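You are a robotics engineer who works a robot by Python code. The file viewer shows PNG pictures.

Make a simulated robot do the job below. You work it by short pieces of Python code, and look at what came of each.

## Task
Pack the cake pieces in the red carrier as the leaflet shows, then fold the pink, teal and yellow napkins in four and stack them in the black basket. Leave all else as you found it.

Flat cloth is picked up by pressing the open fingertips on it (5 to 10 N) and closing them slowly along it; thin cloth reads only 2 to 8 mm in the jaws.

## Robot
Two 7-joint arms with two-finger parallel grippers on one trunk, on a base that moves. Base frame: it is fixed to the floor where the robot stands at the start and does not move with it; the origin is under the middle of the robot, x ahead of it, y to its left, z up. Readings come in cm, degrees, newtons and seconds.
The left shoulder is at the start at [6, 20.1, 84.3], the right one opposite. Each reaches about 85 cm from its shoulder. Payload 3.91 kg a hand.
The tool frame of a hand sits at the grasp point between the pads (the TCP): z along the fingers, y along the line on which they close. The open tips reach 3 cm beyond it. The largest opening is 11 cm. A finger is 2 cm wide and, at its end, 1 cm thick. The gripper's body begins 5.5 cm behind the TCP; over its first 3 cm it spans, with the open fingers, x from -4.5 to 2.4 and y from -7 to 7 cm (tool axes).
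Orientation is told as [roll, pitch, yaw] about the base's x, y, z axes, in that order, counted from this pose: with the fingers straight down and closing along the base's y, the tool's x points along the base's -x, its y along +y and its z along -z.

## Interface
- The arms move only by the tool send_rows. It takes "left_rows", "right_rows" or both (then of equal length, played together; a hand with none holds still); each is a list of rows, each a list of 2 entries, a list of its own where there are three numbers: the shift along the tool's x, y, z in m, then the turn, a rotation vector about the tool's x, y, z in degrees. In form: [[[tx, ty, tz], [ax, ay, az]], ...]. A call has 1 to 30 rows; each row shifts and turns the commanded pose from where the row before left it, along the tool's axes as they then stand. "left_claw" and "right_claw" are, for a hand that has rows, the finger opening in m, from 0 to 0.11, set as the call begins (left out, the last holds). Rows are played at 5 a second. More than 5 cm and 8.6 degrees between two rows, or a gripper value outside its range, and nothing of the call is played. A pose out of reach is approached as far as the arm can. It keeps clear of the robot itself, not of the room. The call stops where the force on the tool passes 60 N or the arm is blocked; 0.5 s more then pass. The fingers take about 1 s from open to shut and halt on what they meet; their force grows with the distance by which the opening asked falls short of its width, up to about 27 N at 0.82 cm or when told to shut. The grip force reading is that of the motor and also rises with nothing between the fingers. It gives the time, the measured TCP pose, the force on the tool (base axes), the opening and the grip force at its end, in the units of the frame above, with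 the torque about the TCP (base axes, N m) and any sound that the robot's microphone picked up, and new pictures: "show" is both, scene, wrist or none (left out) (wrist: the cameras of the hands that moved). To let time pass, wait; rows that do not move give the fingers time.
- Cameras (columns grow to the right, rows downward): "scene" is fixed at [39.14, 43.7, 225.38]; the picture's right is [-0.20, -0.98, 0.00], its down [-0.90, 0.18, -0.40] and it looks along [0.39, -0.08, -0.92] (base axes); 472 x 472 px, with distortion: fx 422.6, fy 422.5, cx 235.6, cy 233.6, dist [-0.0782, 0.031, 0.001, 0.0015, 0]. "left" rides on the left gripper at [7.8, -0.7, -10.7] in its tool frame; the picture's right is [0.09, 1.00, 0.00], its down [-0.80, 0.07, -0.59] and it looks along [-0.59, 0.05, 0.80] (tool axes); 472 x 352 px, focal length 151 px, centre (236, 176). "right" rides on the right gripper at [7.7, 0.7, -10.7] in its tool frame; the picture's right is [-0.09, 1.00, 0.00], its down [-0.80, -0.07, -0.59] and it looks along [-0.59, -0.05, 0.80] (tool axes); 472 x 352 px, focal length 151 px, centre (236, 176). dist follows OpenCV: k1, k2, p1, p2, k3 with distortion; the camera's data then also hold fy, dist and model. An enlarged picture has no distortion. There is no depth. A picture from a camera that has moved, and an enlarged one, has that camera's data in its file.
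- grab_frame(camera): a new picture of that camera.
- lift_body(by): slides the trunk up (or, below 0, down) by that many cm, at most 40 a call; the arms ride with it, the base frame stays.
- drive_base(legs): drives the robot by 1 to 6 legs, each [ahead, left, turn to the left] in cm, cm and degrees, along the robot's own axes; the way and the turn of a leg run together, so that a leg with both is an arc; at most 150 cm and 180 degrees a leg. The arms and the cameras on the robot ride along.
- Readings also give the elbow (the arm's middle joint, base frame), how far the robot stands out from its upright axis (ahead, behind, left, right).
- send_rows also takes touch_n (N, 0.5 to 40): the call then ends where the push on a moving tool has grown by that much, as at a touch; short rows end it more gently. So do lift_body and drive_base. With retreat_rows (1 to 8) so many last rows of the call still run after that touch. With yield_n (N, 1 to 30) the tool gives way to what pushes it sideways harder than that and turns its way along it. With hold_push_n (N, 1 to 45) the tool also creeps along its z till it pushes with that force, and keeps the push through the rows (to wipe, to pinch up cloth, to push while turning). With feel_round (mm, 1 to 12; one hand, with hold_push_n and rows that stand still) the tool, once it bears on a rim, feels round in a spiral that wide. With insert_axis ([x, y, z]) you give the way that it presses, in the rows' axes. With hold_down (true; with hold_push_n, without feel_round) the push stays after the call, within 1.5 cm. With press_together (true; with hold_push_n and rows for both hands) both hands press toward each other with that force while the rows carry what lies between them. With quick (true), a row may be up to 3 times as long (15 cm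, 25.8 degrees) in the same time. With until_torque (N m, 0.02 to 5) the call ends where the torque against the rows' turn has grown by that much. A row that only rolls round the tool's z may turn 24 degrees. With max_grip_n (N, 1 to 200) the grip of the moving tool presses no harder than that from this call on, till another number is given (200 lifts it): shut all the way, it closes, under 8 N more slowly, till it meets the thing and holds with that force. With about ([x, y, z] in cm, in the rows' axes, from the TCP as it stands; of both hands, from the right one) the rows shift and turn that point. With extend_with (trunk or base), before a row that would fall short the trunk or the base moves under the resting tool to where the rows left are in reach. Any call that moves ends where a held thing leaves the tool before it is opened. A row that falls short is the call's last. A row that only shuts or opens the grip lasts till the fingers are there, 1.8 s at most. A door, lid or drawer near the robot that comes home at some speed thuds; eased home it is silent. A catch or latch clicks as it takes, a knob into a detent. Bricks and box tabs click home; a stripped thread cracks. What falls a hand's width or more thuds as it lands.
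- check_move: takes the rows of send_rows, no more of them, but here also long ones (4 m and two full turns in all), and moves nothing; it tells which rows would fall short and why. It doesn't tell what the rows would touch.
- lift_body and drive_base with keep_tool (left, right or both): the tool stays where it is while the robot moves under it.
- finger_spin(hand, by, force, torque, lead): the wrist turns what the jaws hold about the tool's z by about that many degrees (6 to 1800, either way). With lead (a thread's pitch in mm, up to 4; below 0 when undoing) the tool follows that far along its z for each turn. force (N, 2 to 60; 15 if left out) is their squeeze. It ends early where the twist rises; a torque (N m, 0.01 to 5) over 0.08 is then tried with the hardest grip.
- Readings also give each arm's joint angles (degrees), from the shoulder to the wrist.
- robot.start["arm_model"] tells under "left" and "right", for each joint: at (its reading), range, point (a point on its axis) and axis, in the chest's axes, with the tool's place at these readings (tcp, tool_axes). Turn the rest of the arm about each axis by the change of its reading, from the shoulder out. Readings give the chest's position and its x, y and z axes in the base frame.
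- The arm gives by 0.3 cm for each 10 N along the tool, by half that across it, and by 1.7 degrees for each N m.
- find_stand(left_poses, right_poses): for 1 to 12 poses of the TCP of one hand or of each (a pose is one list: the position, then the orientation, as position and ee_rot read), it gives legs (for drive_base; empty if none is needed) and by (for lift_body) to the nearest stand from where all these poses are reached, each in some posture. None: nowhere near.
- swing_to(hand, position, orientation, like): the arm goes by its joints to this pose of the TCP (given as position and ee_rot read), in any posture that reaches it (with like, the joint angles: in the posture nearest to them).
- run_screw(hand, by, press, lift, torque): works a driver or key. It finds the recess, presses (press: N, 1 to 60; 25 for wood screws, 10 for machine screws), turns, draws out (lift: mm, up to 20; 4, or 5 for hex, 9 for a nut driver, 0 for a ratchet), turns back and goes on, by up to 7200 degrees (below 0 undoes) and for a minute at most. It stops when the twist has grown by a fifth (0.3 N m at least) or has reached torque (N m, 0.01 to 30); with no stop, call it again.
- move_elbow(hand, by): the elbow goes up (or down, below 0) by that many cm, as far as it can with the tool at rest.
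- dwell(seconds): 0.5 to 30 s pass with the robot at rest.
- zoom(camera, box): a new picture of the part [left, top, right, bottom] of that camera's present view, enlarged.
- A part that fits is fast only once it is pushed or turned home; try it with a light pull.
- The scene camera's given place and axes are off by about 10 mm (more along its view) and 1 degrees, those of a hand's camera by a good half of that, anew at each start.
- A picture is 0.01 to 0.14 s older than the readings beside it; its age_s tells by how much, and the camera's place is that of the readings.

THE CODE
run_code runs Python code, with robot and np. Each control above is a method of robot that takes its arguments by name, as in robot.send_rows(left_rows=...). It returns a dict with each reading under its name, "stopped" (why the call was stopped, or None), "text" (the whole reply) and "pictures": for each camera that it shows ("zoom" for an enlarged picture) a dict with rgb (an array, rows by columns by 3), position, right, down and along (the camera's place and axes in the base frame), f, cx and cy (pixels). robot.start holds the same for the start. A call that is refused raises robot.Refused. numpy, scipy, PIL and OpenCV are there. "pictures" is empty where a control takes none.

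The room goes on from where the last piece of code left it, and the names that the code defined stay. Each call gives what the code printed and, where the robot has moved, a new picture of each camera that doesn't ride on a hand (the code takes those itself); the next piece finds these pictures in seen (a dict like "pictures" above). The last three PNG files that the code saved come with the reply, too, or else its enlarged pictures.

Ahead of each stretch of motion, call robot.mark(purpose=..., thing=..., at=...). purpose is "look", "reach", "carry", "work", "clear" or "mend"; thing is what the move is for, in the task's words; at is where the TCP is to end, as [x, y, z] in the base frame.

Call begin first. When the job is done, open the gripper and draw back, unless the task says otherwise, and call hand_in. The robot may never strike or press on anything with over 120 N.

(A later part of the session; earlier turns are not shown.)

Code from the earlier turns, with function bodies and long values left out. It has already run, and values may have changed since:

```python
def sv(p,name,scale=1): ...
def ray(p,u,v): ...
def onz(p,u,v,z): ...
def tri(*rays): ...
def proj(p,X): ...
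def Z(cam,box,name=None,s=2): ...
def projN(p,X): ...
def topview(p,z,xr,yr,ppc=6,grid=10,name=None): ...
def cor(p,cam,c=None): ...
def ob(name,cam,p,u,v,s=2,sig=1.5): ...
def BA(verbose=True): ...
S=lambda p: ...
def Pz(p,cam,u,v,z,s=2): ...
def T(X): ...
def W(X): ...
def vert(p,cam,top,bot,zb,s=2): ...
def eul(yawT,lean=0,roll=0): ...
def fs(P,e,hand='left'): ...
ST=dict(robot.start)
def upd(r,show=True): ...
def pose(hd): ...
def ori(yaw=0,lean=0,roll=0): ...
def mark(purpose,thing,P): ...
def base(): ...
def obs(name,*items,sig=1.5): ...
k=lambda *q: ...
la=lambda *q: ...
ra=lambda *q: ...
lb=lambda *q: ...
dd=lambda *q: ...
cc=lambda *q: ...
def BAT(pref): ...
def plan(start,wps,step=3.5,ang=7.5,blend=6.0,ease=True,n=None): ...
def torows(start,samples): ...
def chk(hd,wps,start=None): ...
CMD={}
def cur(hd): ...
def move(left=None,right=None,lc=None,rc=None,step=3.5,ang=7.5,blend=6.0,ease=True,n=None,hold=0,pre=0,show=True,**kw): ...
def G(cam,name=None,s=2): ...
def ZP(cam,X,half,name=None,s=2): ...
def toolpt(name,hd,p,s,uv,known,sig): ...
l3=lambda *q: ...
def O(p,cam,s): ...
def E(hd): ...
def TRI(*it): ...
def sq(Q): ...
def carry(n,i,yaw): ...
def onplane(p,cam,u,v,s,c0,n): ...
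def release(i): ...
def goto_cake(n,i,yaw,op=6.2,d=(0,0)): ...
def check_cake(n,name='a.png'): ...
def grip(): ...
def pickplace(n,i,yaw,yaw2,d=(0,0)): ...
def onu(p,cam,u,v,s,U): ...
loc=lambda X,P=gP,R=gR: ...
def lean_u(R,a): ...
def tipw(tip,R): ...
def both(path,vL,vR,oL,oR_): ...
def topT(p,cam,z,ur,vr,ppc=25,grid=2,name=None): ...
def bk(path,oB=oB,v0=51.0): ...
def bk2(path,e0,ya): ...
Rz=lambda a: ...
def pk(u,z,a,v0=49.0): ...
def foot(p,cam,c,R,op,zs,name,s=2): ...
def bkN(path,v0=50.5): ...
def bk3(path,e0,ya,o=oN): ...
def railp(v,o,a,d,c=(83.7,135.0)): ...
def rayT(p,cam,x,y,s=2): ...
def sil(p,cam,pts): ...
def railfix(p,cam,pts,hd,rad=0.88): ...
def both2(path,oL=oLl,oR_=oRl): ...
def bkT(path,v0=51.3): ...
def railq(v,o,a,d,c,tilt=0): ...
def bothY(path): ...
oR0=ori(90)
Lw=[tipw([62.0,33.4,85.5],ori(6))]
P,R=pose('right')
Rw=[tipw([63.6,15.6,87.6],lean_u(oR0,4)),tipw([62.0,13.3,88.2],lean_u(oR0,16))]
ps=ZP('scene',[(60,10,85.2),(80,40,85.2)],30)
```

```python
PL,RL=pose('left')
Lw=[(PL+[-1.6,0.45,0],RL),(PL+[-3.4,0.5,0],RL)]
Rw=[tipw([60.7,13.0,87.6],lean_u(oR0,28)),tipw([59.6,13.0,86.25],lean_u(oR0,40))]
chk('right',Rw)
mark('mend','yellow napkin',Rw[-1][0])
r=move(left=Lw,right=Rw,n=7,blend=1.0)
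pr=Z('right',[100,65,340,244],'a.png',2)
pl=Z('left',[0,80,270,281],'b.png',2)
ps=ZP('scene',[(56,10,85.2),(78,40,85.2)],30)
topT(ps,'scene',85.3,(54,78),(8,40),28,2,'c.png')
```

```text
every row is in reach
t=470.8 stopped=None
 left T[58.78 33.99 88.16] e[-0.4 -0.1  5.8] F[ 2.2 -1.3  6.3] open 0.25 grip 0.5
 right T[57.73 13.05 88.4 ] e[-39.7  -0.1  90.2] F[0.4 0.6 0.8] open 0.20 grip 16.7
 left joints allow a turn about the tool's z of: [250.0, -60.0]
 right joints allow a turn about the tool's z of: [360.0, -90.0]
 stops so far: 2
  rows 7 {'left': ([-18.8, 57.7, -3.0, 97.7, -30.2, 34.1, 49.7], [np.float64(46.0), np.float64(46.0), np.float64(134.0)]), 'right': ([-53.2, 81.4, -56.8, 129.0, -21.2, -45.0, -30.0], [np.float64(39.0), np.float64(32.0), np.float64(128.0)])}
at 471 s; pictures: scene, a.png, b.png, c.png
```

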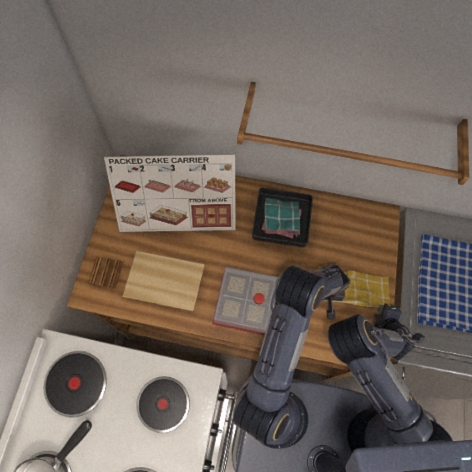

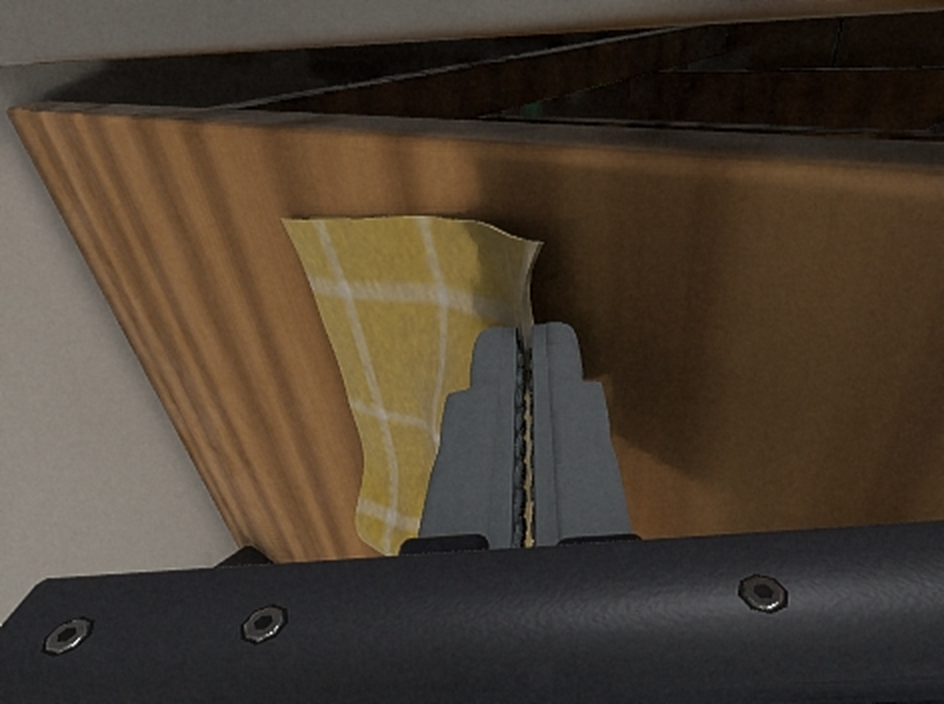

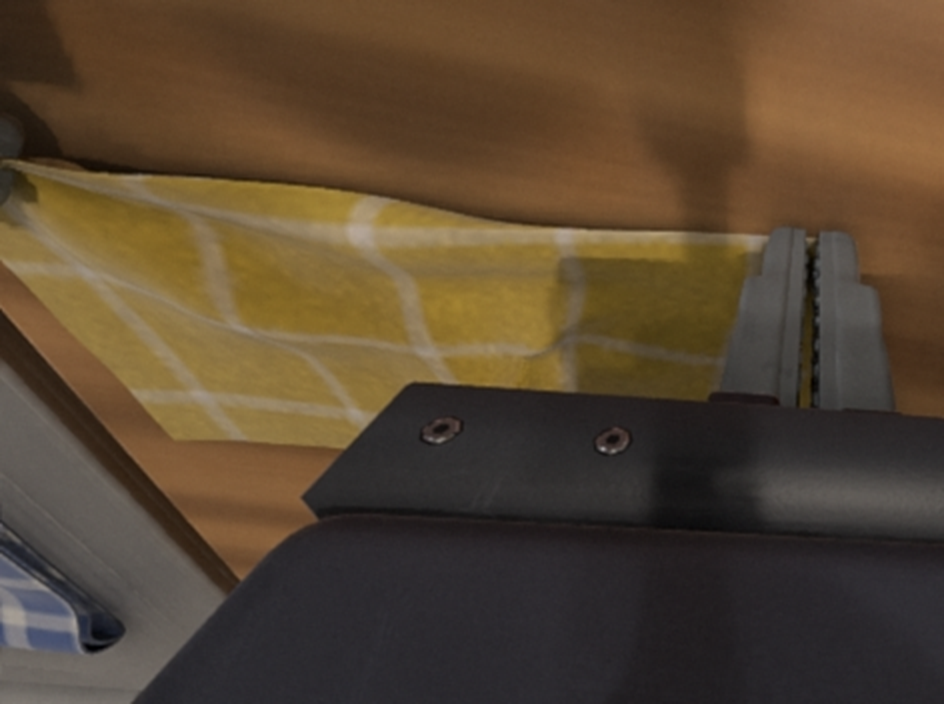

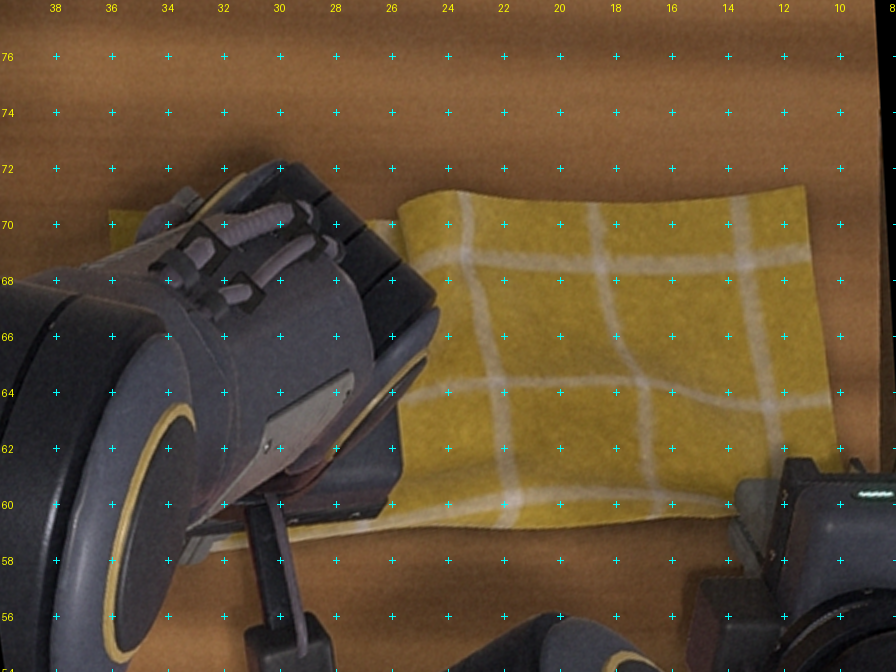

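```python
PL,RL=pose('left')
Rw=[tipw([56.8,12.8,89.8],lean_u(oR0,38)),tipw([57.5,8.0,97.0],lean_u(oR0,22)),tipw([60.0,2.8,104.0],lean_u(oR0,8))]
Lw=[(PL+[0,0,3.0],RL),tipw([59.5,30.0,92.0],ori(4)),tipw([60.5,24.5,93.0],ori(2))]
chk('right',Rw);chk('left',Lw)
mark('clear','yellow napkin',Rw[-1][0])
r=move(left=Lw,right=Rw,rc=1.8,pre=2,blend=2.5)
pl=Z('left',[90,70,390,294],'b.png',2)
topT(pl,'left',85.3,(54,78),(8,40),28,2,'a.png')
ps=ZP('scene',[(56,10,85.2),(78,40,85.2)],30)
topT(ps,'scene',85.3,(54,78),(8,40),28,2,'c.png')
```

```text
every row is in reach
every row is in reach
t=474.4 stopped=None
 left T[60.48 24.54 95.79] e[-0.4  0.3  2.3] F[0.5 0.5 0.1] open 0.25 grip 0.0
 right T[ 59.7    2.81 106.78] e[-7.9  0.  90. ] F[-0.1 -0.6  0.8] open 1.80 grip 0.1
 left joints allow a turn about the tool's z of: [240.0, -150.0]
 right joints allow a turn about the tool's z of: [140.0, -240.0]
 stops so far: 2
  rows 11 {'left': ([-27.6, 57.4, 2.5, 84.5, -25.0, 50.9, 49.7], [np.float64(44.0), np.float64(43.0), np.float64(136.0)]), 'right': ([-51.2, 51.4, -83.4, 102.9, -136.9, -57.3, 47.2], [np.float64(35.0), np.float64(21.0), np.float64(141.0)])}
at 474 s; pictures: scene, b.png, a.png, c.png
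```

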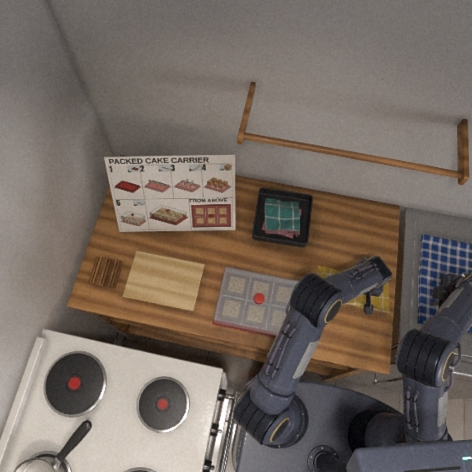

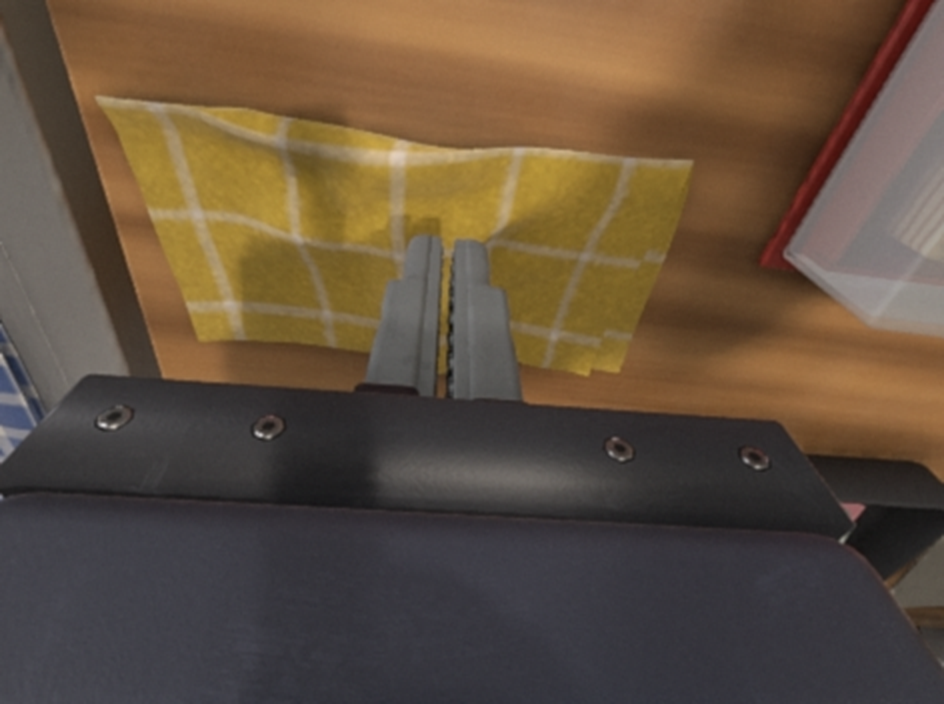

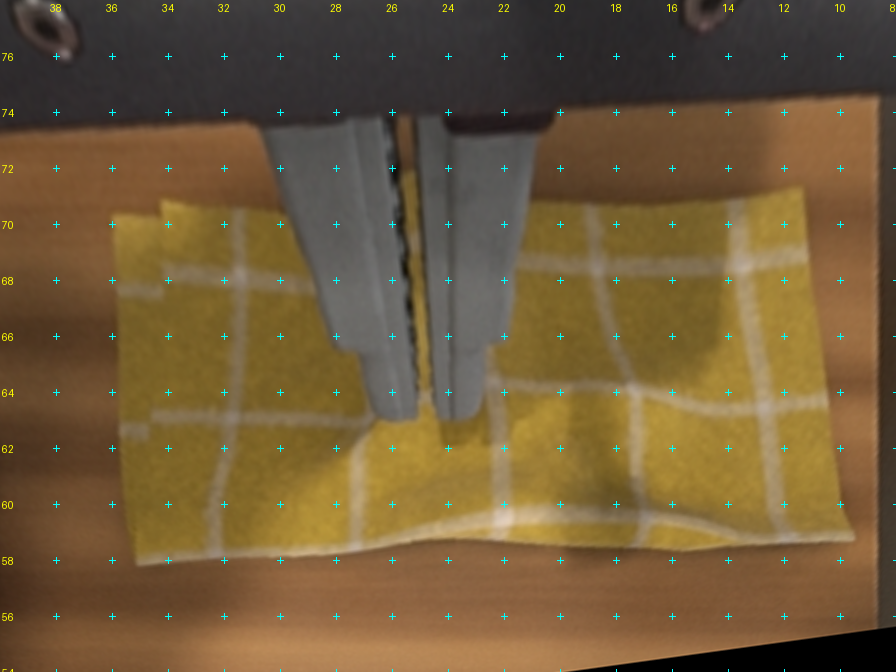

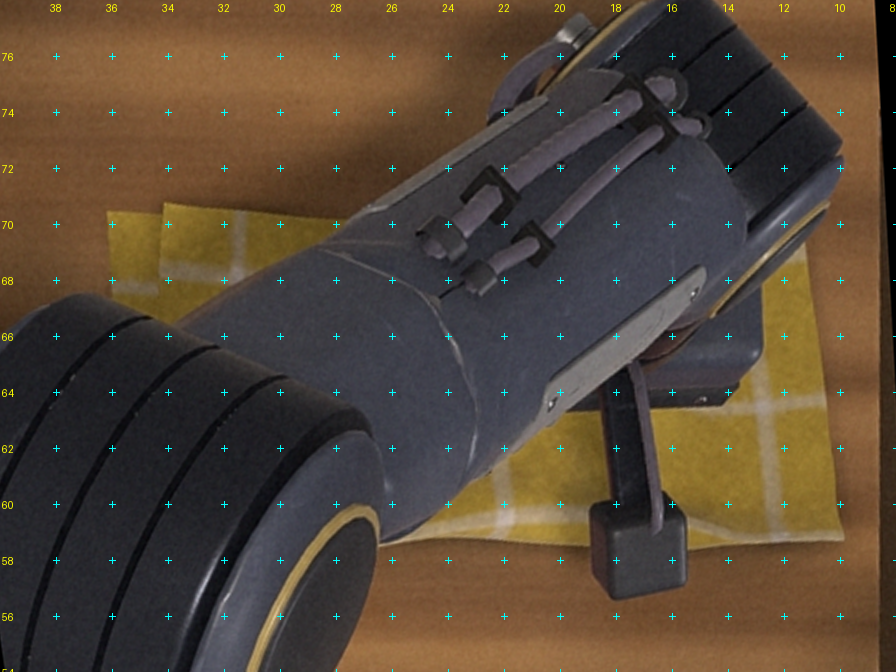

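```python
o0=ori(0)
Lw=[tipw([68.0,24.6,89.5],o0),tipw([68.6,24.7,85.45],o0)]
mark('mend','yellow napkin',Lw[-1][0])
r=move(left=Lw,lc=5.8,blend=2.5,show=False)
r=move(left=[],n=4,hold_push_n=5)
pl=Z('left',[90,40,390,264],'b.png',2)
topT(pl,'left',85.3,(54,78),(8,40),28,2,'a.png')
```

```text
t=477.5 stopped=None
 left T[68.59 24.75 88.17] e[ 0.  -0.1  0.1] F[0.  0.4 4.7] open 4.88 grip 0.7
 right T[ 59.69   2.78 106.72] e[-7.8  0.  90. ] F[ 0.3 -0.9  0.7] open 1.80 grip 0.1
 left_mean force: [0.2, 0.4, 4.54]
 right_mean force: [-0.11, -0.88, 0.68]
 left joints allow a turn about the tool's z of: [230.0, -170.0]
 stops so far: 2
  rows 4 {'left': ([-21.5, 73.8, 1.9, 63.2, -25.7, 53.5, 39.8], [np.float64(49.0), np.float64(41.0), np.float64(127.0)])}
at 478 s; pictures: scene, b.png, a.png
```

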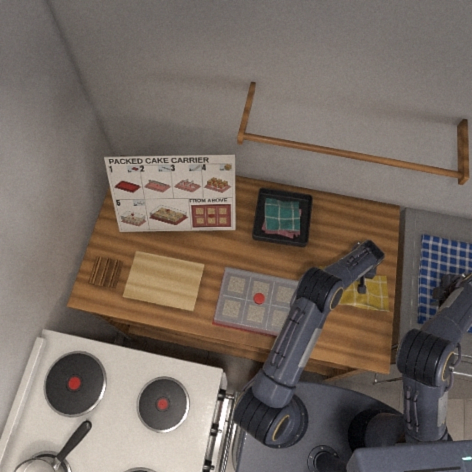

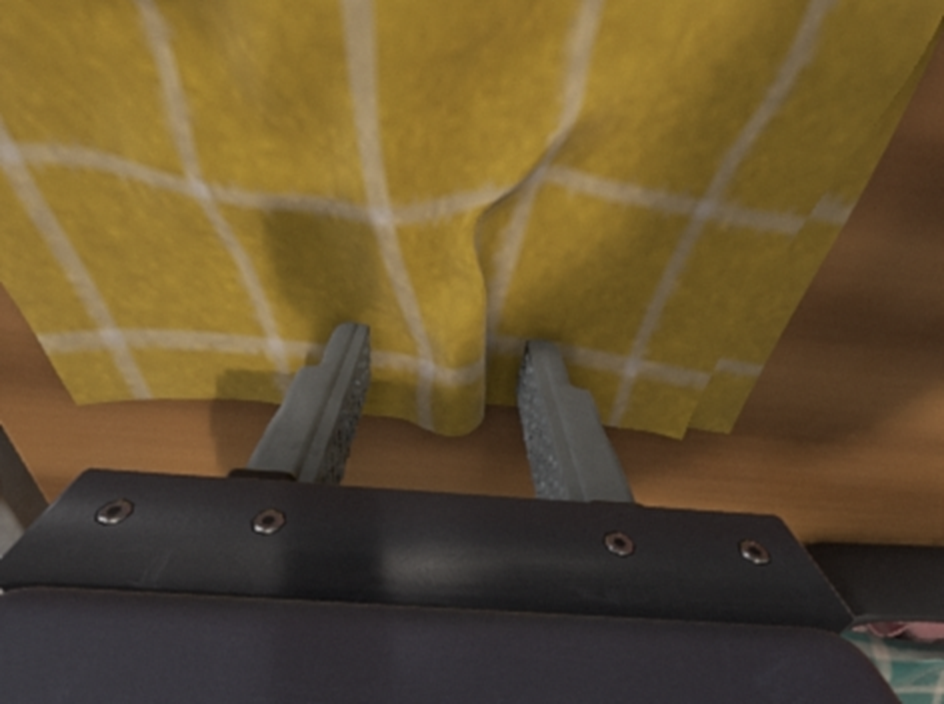

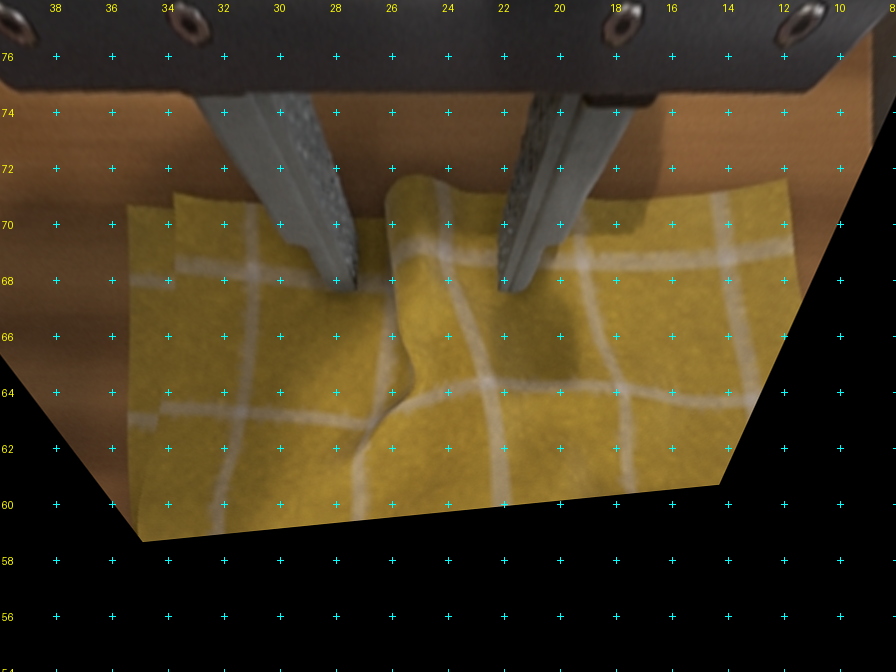

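```python
P,R=pose('left')
r=move(left=[(P+[0,0.5,0],R)],n=2,hold=1,lc=8.0,hold_push_n=5)
pl=G('left','b.png',2)
topT(pl,'left',85.3,(54,78),(8,40),28,2,'a.png')
```

```text
t=478.8 stopped=None
 left T[68.58 25.14 88.17] e[-0.1 -0.2 -0. ] F[ 0.6 -0.6  3.7] open 7.96 grip 0.1
 right T[ 59.68   2.77 106.71] e[-7.8  0.  90. ] F[ 0.3 -0.9  0.7] open 1.80 grip 0.0
 left joints allow a turn about the tool's z of: [230.0, -170.0]
 stops so far: 2
  rows 3 {'left': ([-21.2, 73.4, 1.7, 64.0, -25.7, 53.0, 39.6], [np.float64(49.0), np.float64(41.0), np.float64(128.0)])}
at 479 s; pictures: scene, b.png, a.png
```

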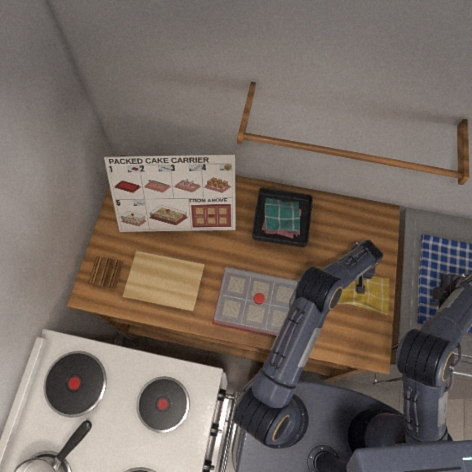

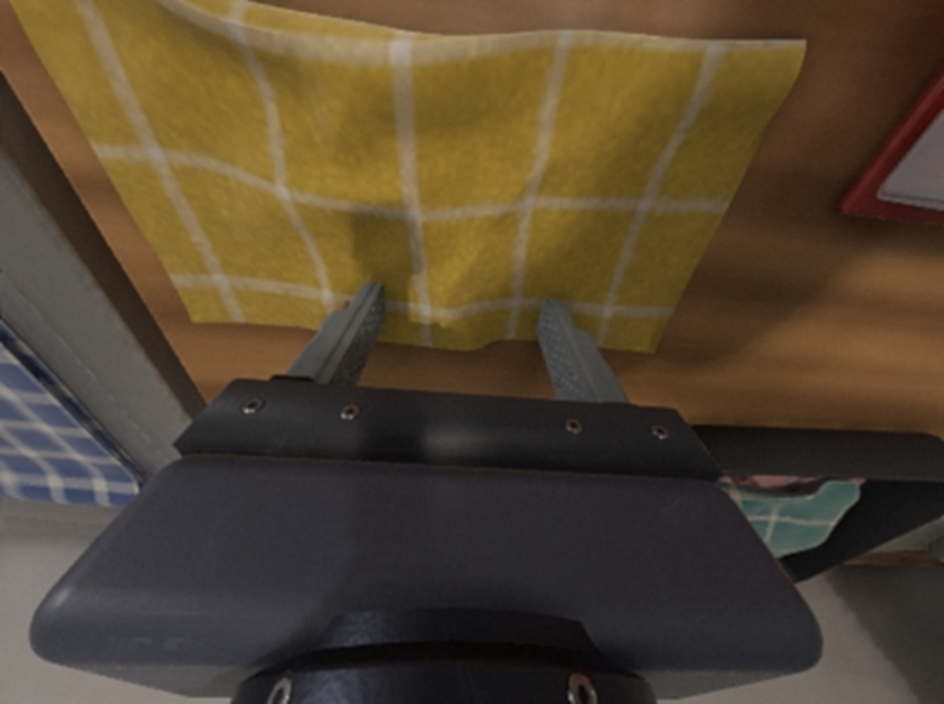

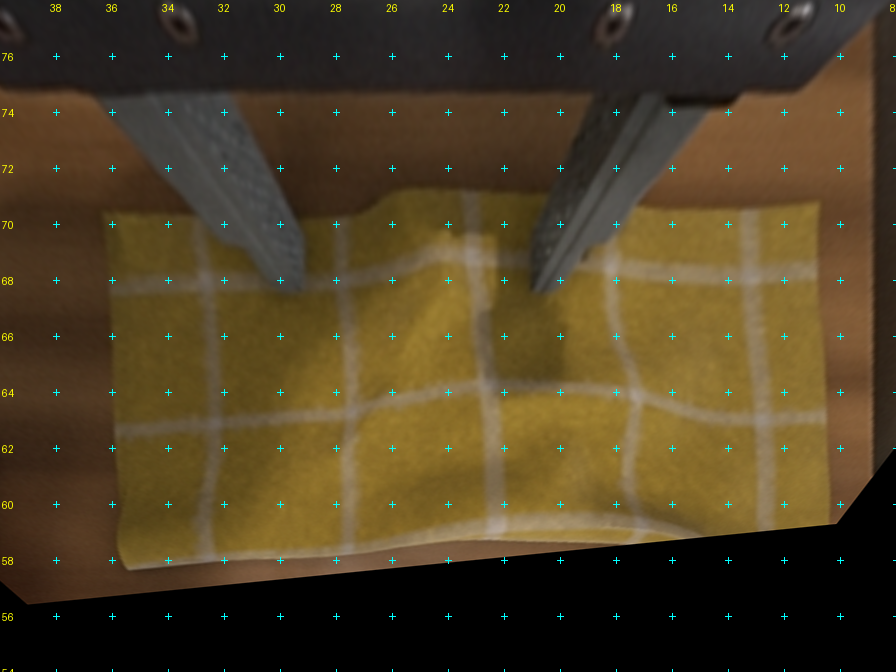

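```python
CMD.clear()
o3=ori(3)
Lw=[tipw([68.2,25.0,88.3],o0),tipw([59.3,22.7,88.6],o3),tipw([58.95,22.6,85.45],o3)]
mark('work','yellow napkin',Lw[-1][0])
r=move(left=Lw,blend=2.0,show=False)
r=move(left=[],n=4,hold_push_n=8)
pl=G('left','b.png',2)
topT(pl,'left',85.3,(54,78),(8,40),28,2,'a.png')
```

```text
t=481.6 stopped=None
 left T[58.91 22.67 88.13] e[-0.1  0.1  2.9] F[-0.6  0.8  9.5] open 7.96 grip 0.0
 right T[ 59.67   2.78 106.71] e[-7.8  0.  90. ] F[ 0.  -0.9  0.7] open 1.80 grip 0.1
 left_mean force: [0.09, 0.58, 6.17]
 right_mean force: [-0.26, -0.96, 0.61]
 left joints allow a turn about the tool's z of: [250.0, -150.0]
 stops so far: 2
  rows 4 {'left': ([-30.1, 67.0, -1.1, 84.5, -25.1, 41.3, 53.5], [np.float64(46.0), np.float64(39.0), np.float64(132.0)])}
at 482 s; pictures: scene, b.png, a.png
```

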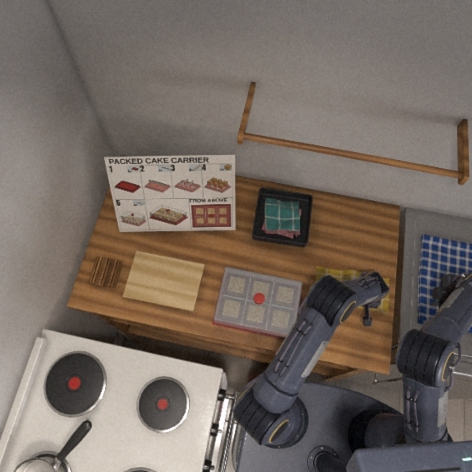

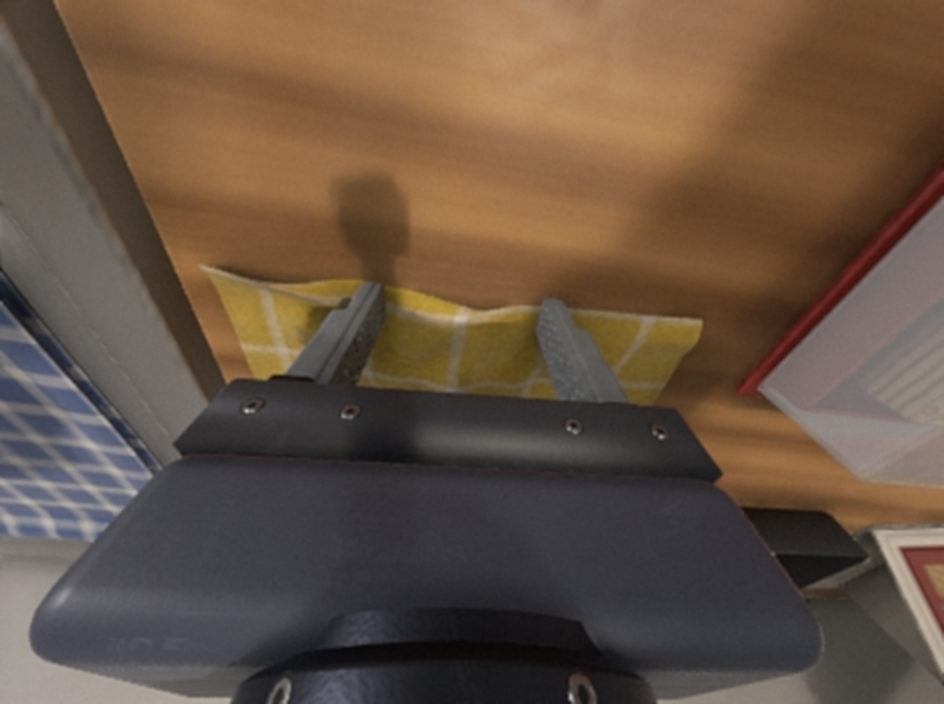

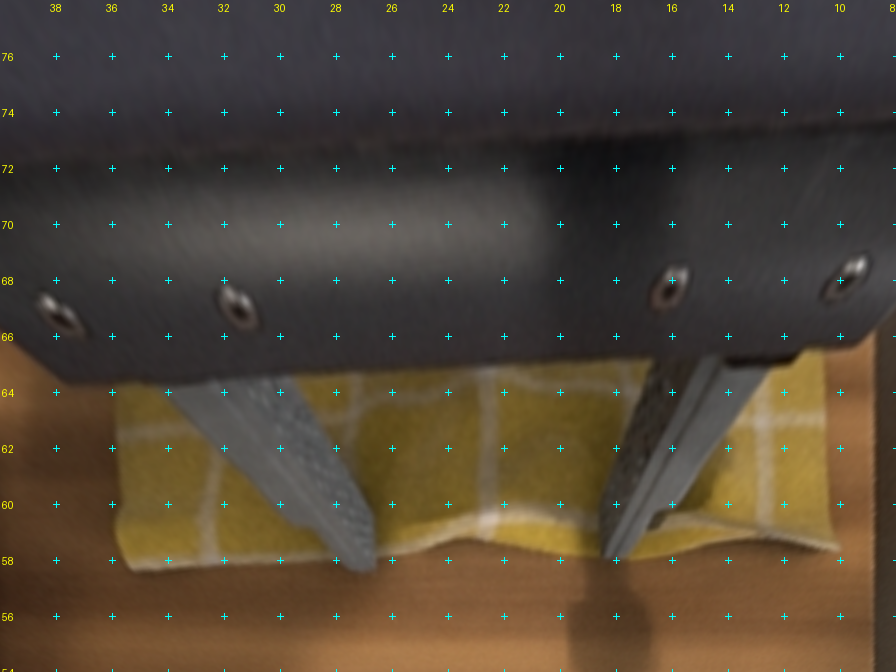

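```python
r=move(left=[],n=2,lc=1.4,hold_push_n=8)
pl=Z('left',[90,70,390,294],'b.png',2)
topT(pl,'left',85.3,(54,78),(8,40),28,2,'a.png')
ps=ZP('scene',[(56,10,85.2),(78,40,85.2)],30)
topT(ps,'scene',85.3,(54,78),(8,40),28,2,'c.png')
```

```text
t=485.6 stopped=None
 left T[58.98 22.69 88.12] e[-0.2 -0.2  3.1] F[0.7 1.4 9.1] open 1.37 grip 2.2
 right T[ 59.69   2.78 106.73] e[-7.8  0.  90. ] F[ 0.2 -1.1  0.4] open 1.80 grip 0.0
 left_mean force: [1.24, 0.62, 7.14]
 right_mean force: [-0.21, -0.98, 0.41]
 left joints allow a turn about the tool's z of: [250.0, -150.0]
 stops so far: 2
  rows 2 {'left': ([-30.2, 66.9, -1.3, 84.7, -25.0, 41.0, 53.7], [np.float64(46.0), np.float64(39.0), np.float64(132.0)])}
at 486 s; pictures: scene, b.png, a.png, c.png
```

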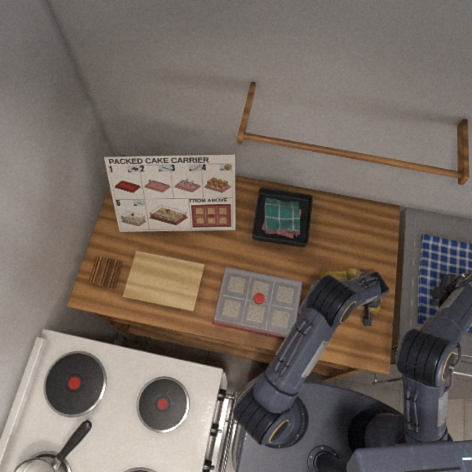

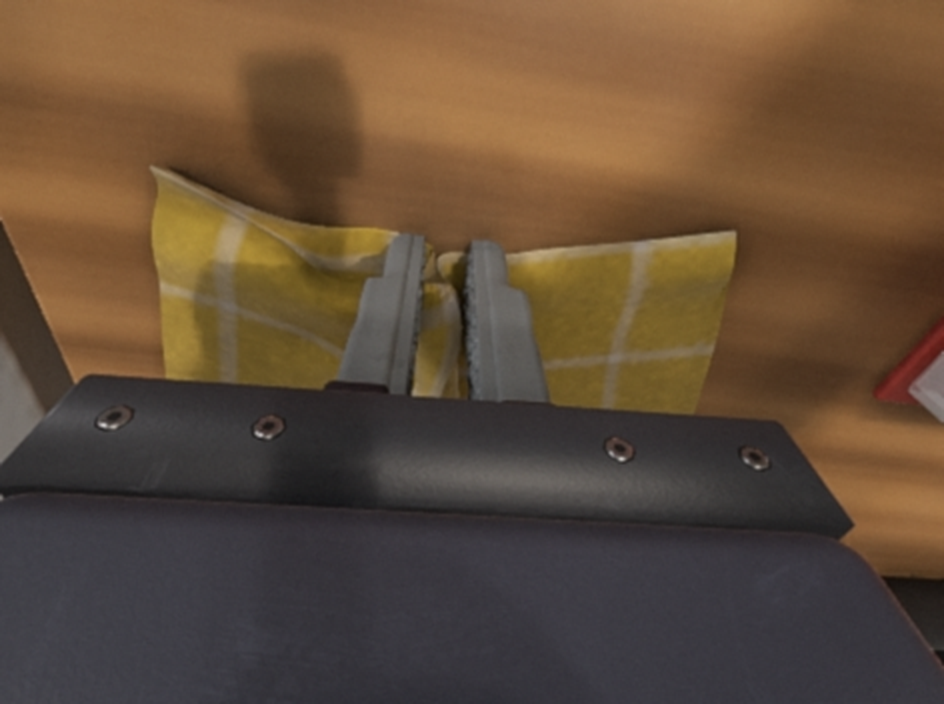

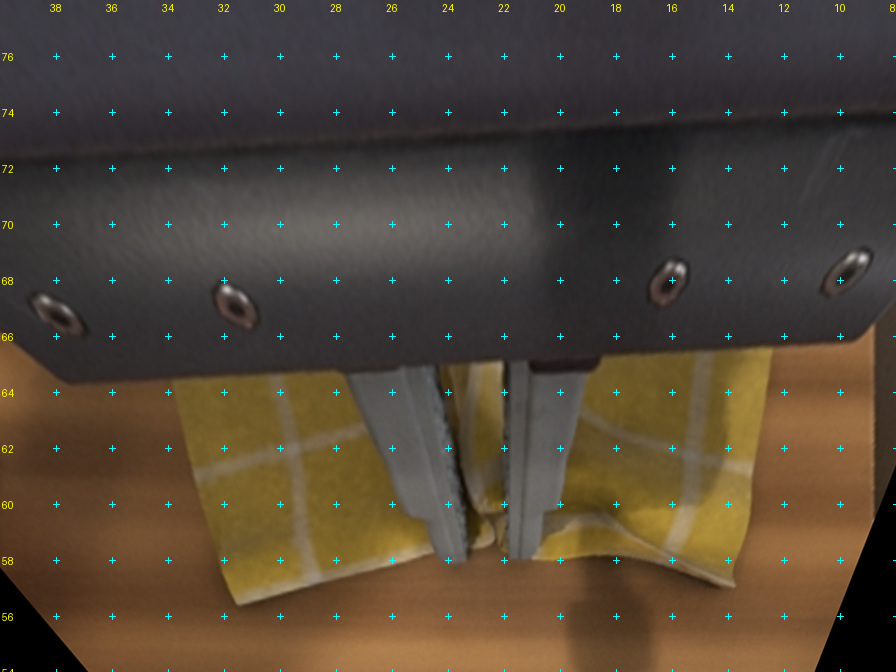

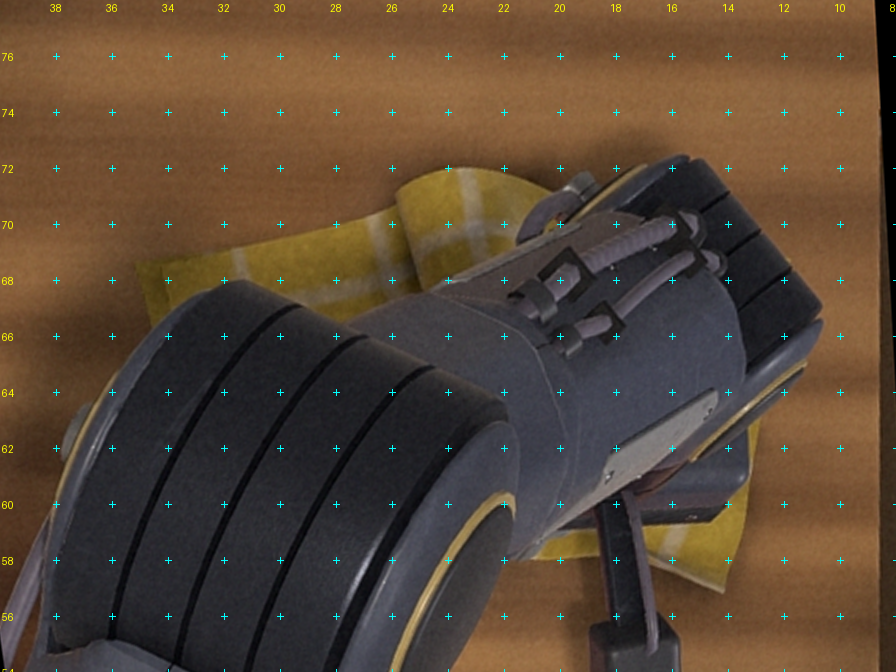

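```python
CMD.clear()
P,R=pose('left')
mark('reach','yellow napkin',[63.3,22.9,89.5])
r=move(left=[(P+[0,0,0.55],R)],n=1,show=False)
r=move(left=[tipw([59.4,22.7,87.6],o3),tipw([63.2,22.9,87.8],o3)],lc=5.6,n=6,pre=1,blend=1.2)
pl=Z('left',[90,50,390,274],'b.png',2)
topT(pl,'left',85.3,(54,78),(8,40),28,2,'a.png')
ps=ZP('scene',[(56,10,85.2),(78,40,85.2)],30)
topT(ps,'scene',85.3,(54,78),(8,40),28,2,'c.png')
```

```text
t=488.6 stopped=None
 left T[63.09 22.9  90.45] e[0.  0.4 3. ] F[0.5 0.4 0. ] open 5.62 grip 0.2
 right T[ 59.69   2.77 106.72] e[-7.8  0.  90. ] F[ 0.1 -0.9  0.6] open 1.80 grip 0.1
 left joints allow a turn about the tool's z of: [240.0, -170.0]
 stops so far: 2
  rows 7 {'left': ([-27.5, 67.3, 0.1, 75.7, -23.5, 49.2, 48.2], [np.float64(46.0), np.float64(40.0), np.float64(132.0)])}
at 489 s; pictures: scene, b.png, a.png, c.png
```

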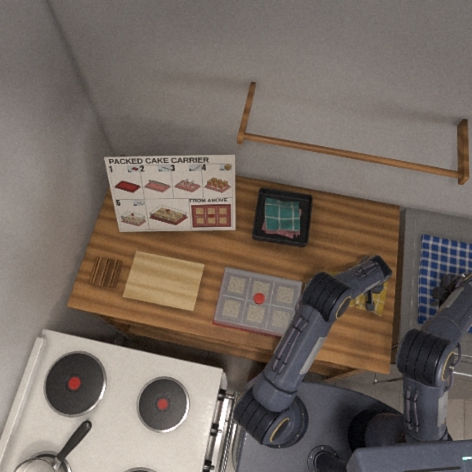

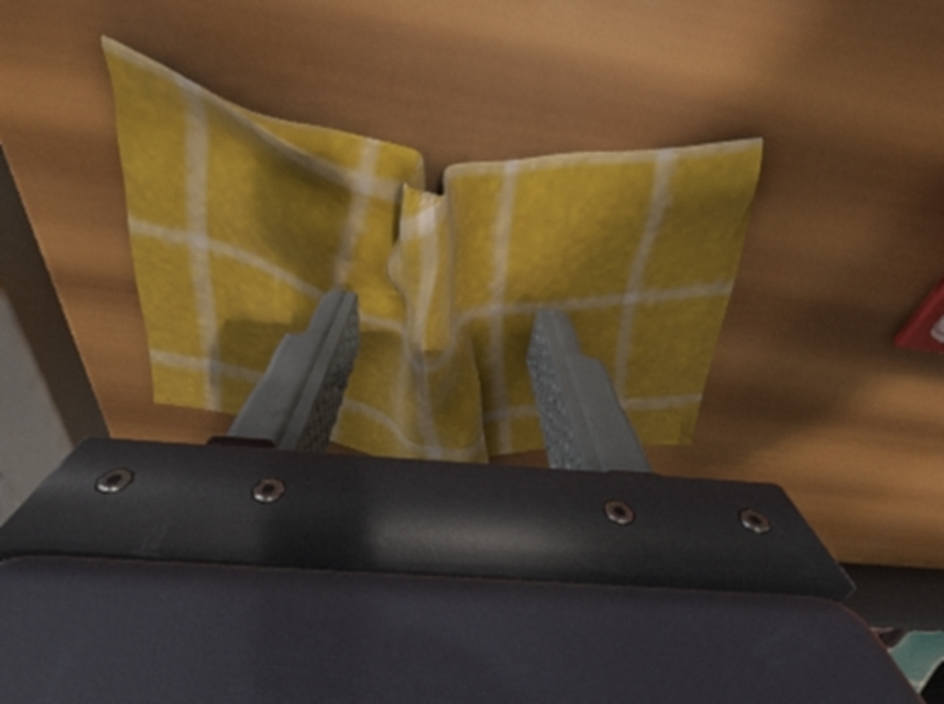

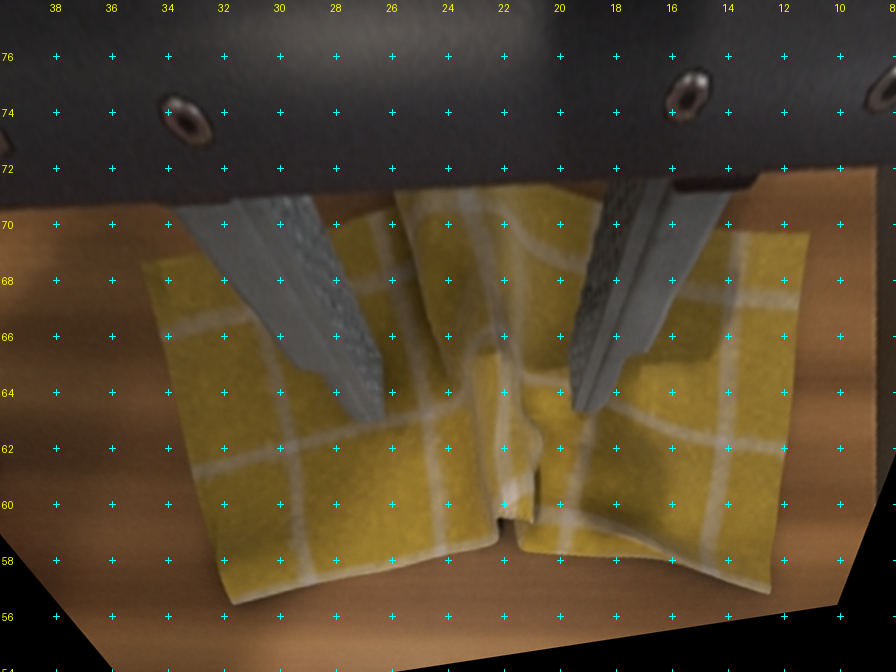

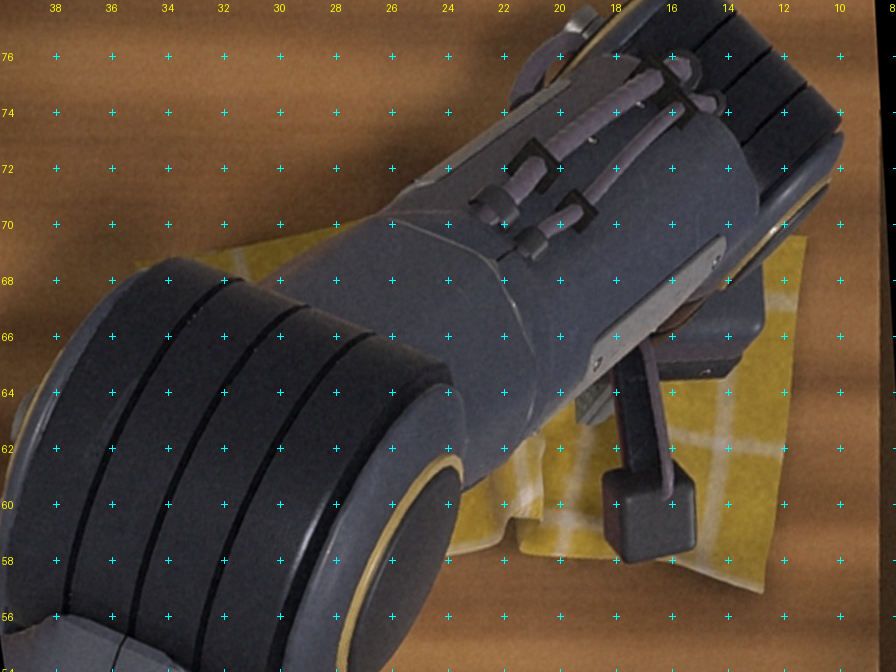

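```python
o4=ori(4)
Lw=[tipw([63.0,22.45,85.52],o4)]
mark('reach','yellow napkin',Lw[-1][0])
r=move(left=Lw,lc=3.2,n=3,pre=1,show=False)
print(pose('left')[0],ST['left_opening'],ST['left_contact_force'])
Z('left',[130,70,330,219],'a.png',2)
r=move(left=[],n=3,lc=0,max_grip_n=20)
pl=Z('left',[90,50,390,274],'b.png',2)
topT(pl,'left',85.3,(54,78),(8,40),28,2,'c.png')
```

```text
[62.92 22.46 88.16] 3.2 [0.7, 0.4, 0.8]
t=492.9 stopped=None
 left T[62.91 22.42 88.15] e[0.2 0.4 4.1] F[0.9 0.8 2.6] open 1.01 grip 15.5
 right T[ 59.69   2.78 106.72] e[-7.8  0.  90. ] F[ 0.2 -1.   0.7] open 1.80 grip 0.0
 left_mean force: [0.81, 0.23, 1.91]
 right_mean force: [-0.23, -0.97, 0.7]
 left joints allow a turn about the tool's z of: [240.0, -170.0]
 stops so far: 2
  rows 3 {'left': ([-27.8, 70.4, -0.8, 74.6, -23.4, 47.3, 49.7], [np.float64(47.0), np.float64(39.0), np.float64(130.0)])}
at 493 s; pictures: scene, a.png, b.png, c.png
```

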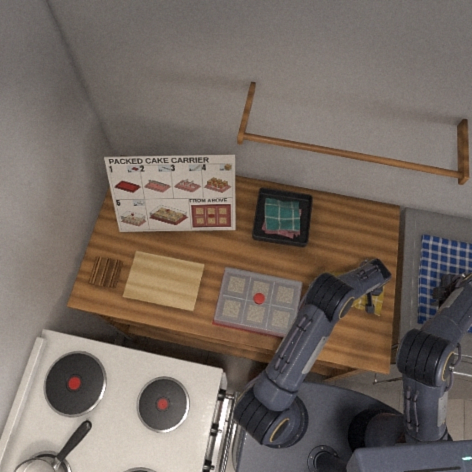

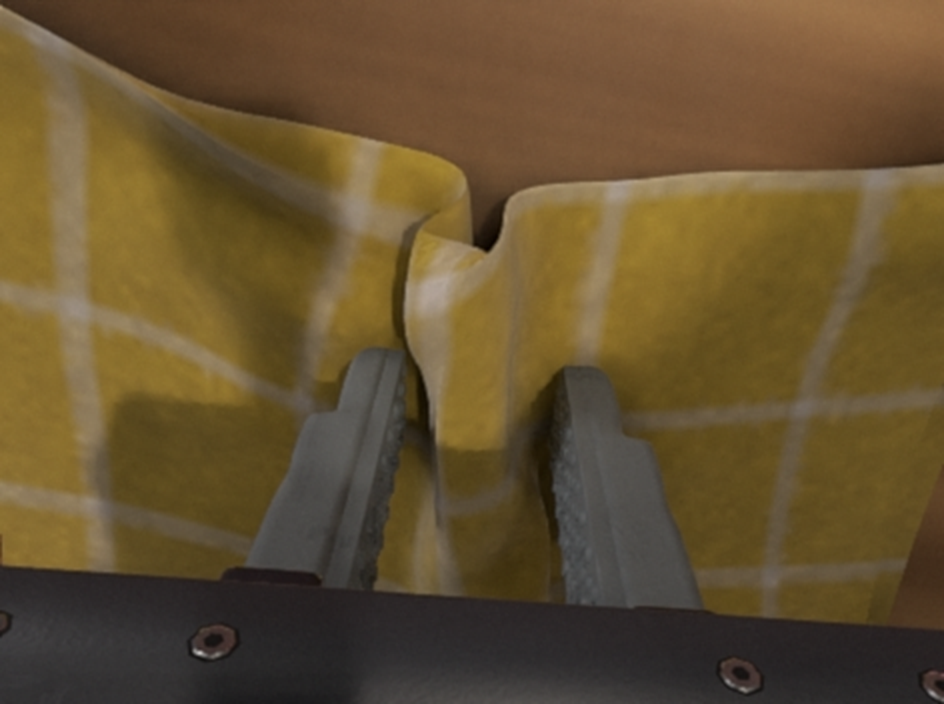

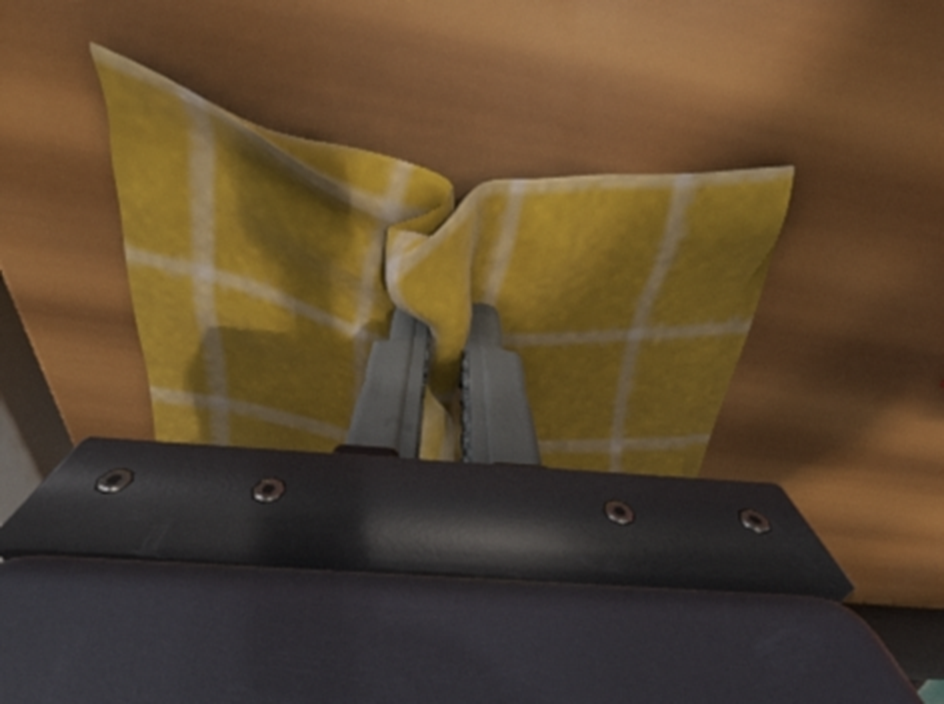

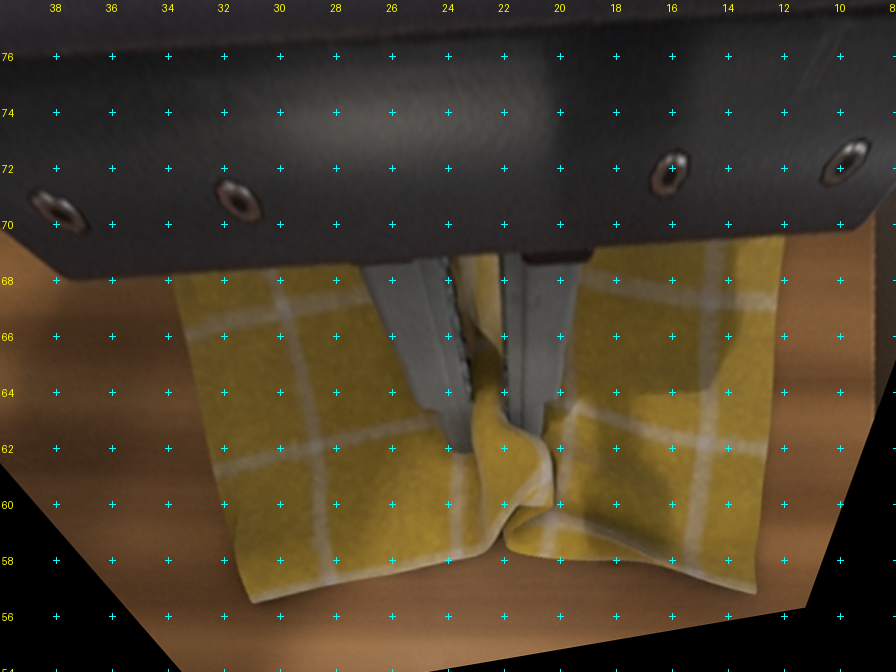

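```python
Z('left',[185,105,265,205],'a.png',2)
Z('right',[200,140,280,200],'b.png',2)
print(robot.start['text'][:1500] if 'text' in robot.start else '')
```

```text
t: 0.0
left_position: [42.23, 42.32, 99.89]
left_ee_rot: [-0.1, 0.0, 0.0]
left_contact_force: [0.0, 0.0, 0.0]
left_wrist_torque: [0.0, 0.0, 0.0]
left_opening: 11.0
left_grip_force: 0.2
left_joint angles: [9.8, 12.0, -4.4, 62.1, -18.7, 100.2, -18.3]
left_elbow: [12.9, 32.6, 114.9]
right_position: [37.5, -4.06, 99.95]
right_ee_rot: [-0.1, 0.0, 0.0]
right_contact_force: [0.0, 0.0, 0.0]
right_wrist_torque: [0.0, 0.0, 0.0]
right_opening: 11.0
right_grip_force: 0.0
right_joint angles: [-36.6, 18.5, 6.4, 78.1, -16.8, 97.2, 42.8]
right_elbow: [14.6, -25.1, 116.6]
trunk travel left (down, up): [-28.7, 30.3]
robot x, y, heading: [-0.02, -0.05, 0.0]
stands out: [47.0, 29.0, 49.0, 33.0]
chest position: [0.12, 0.06, 84.25]
chest axes: [[1.0, 0.0, -0.0015], [0.0, 1.0, -0.0007], [0.0015, 0.0007, 1.0]]
at 493 s; pictures: a.png, b.png
```

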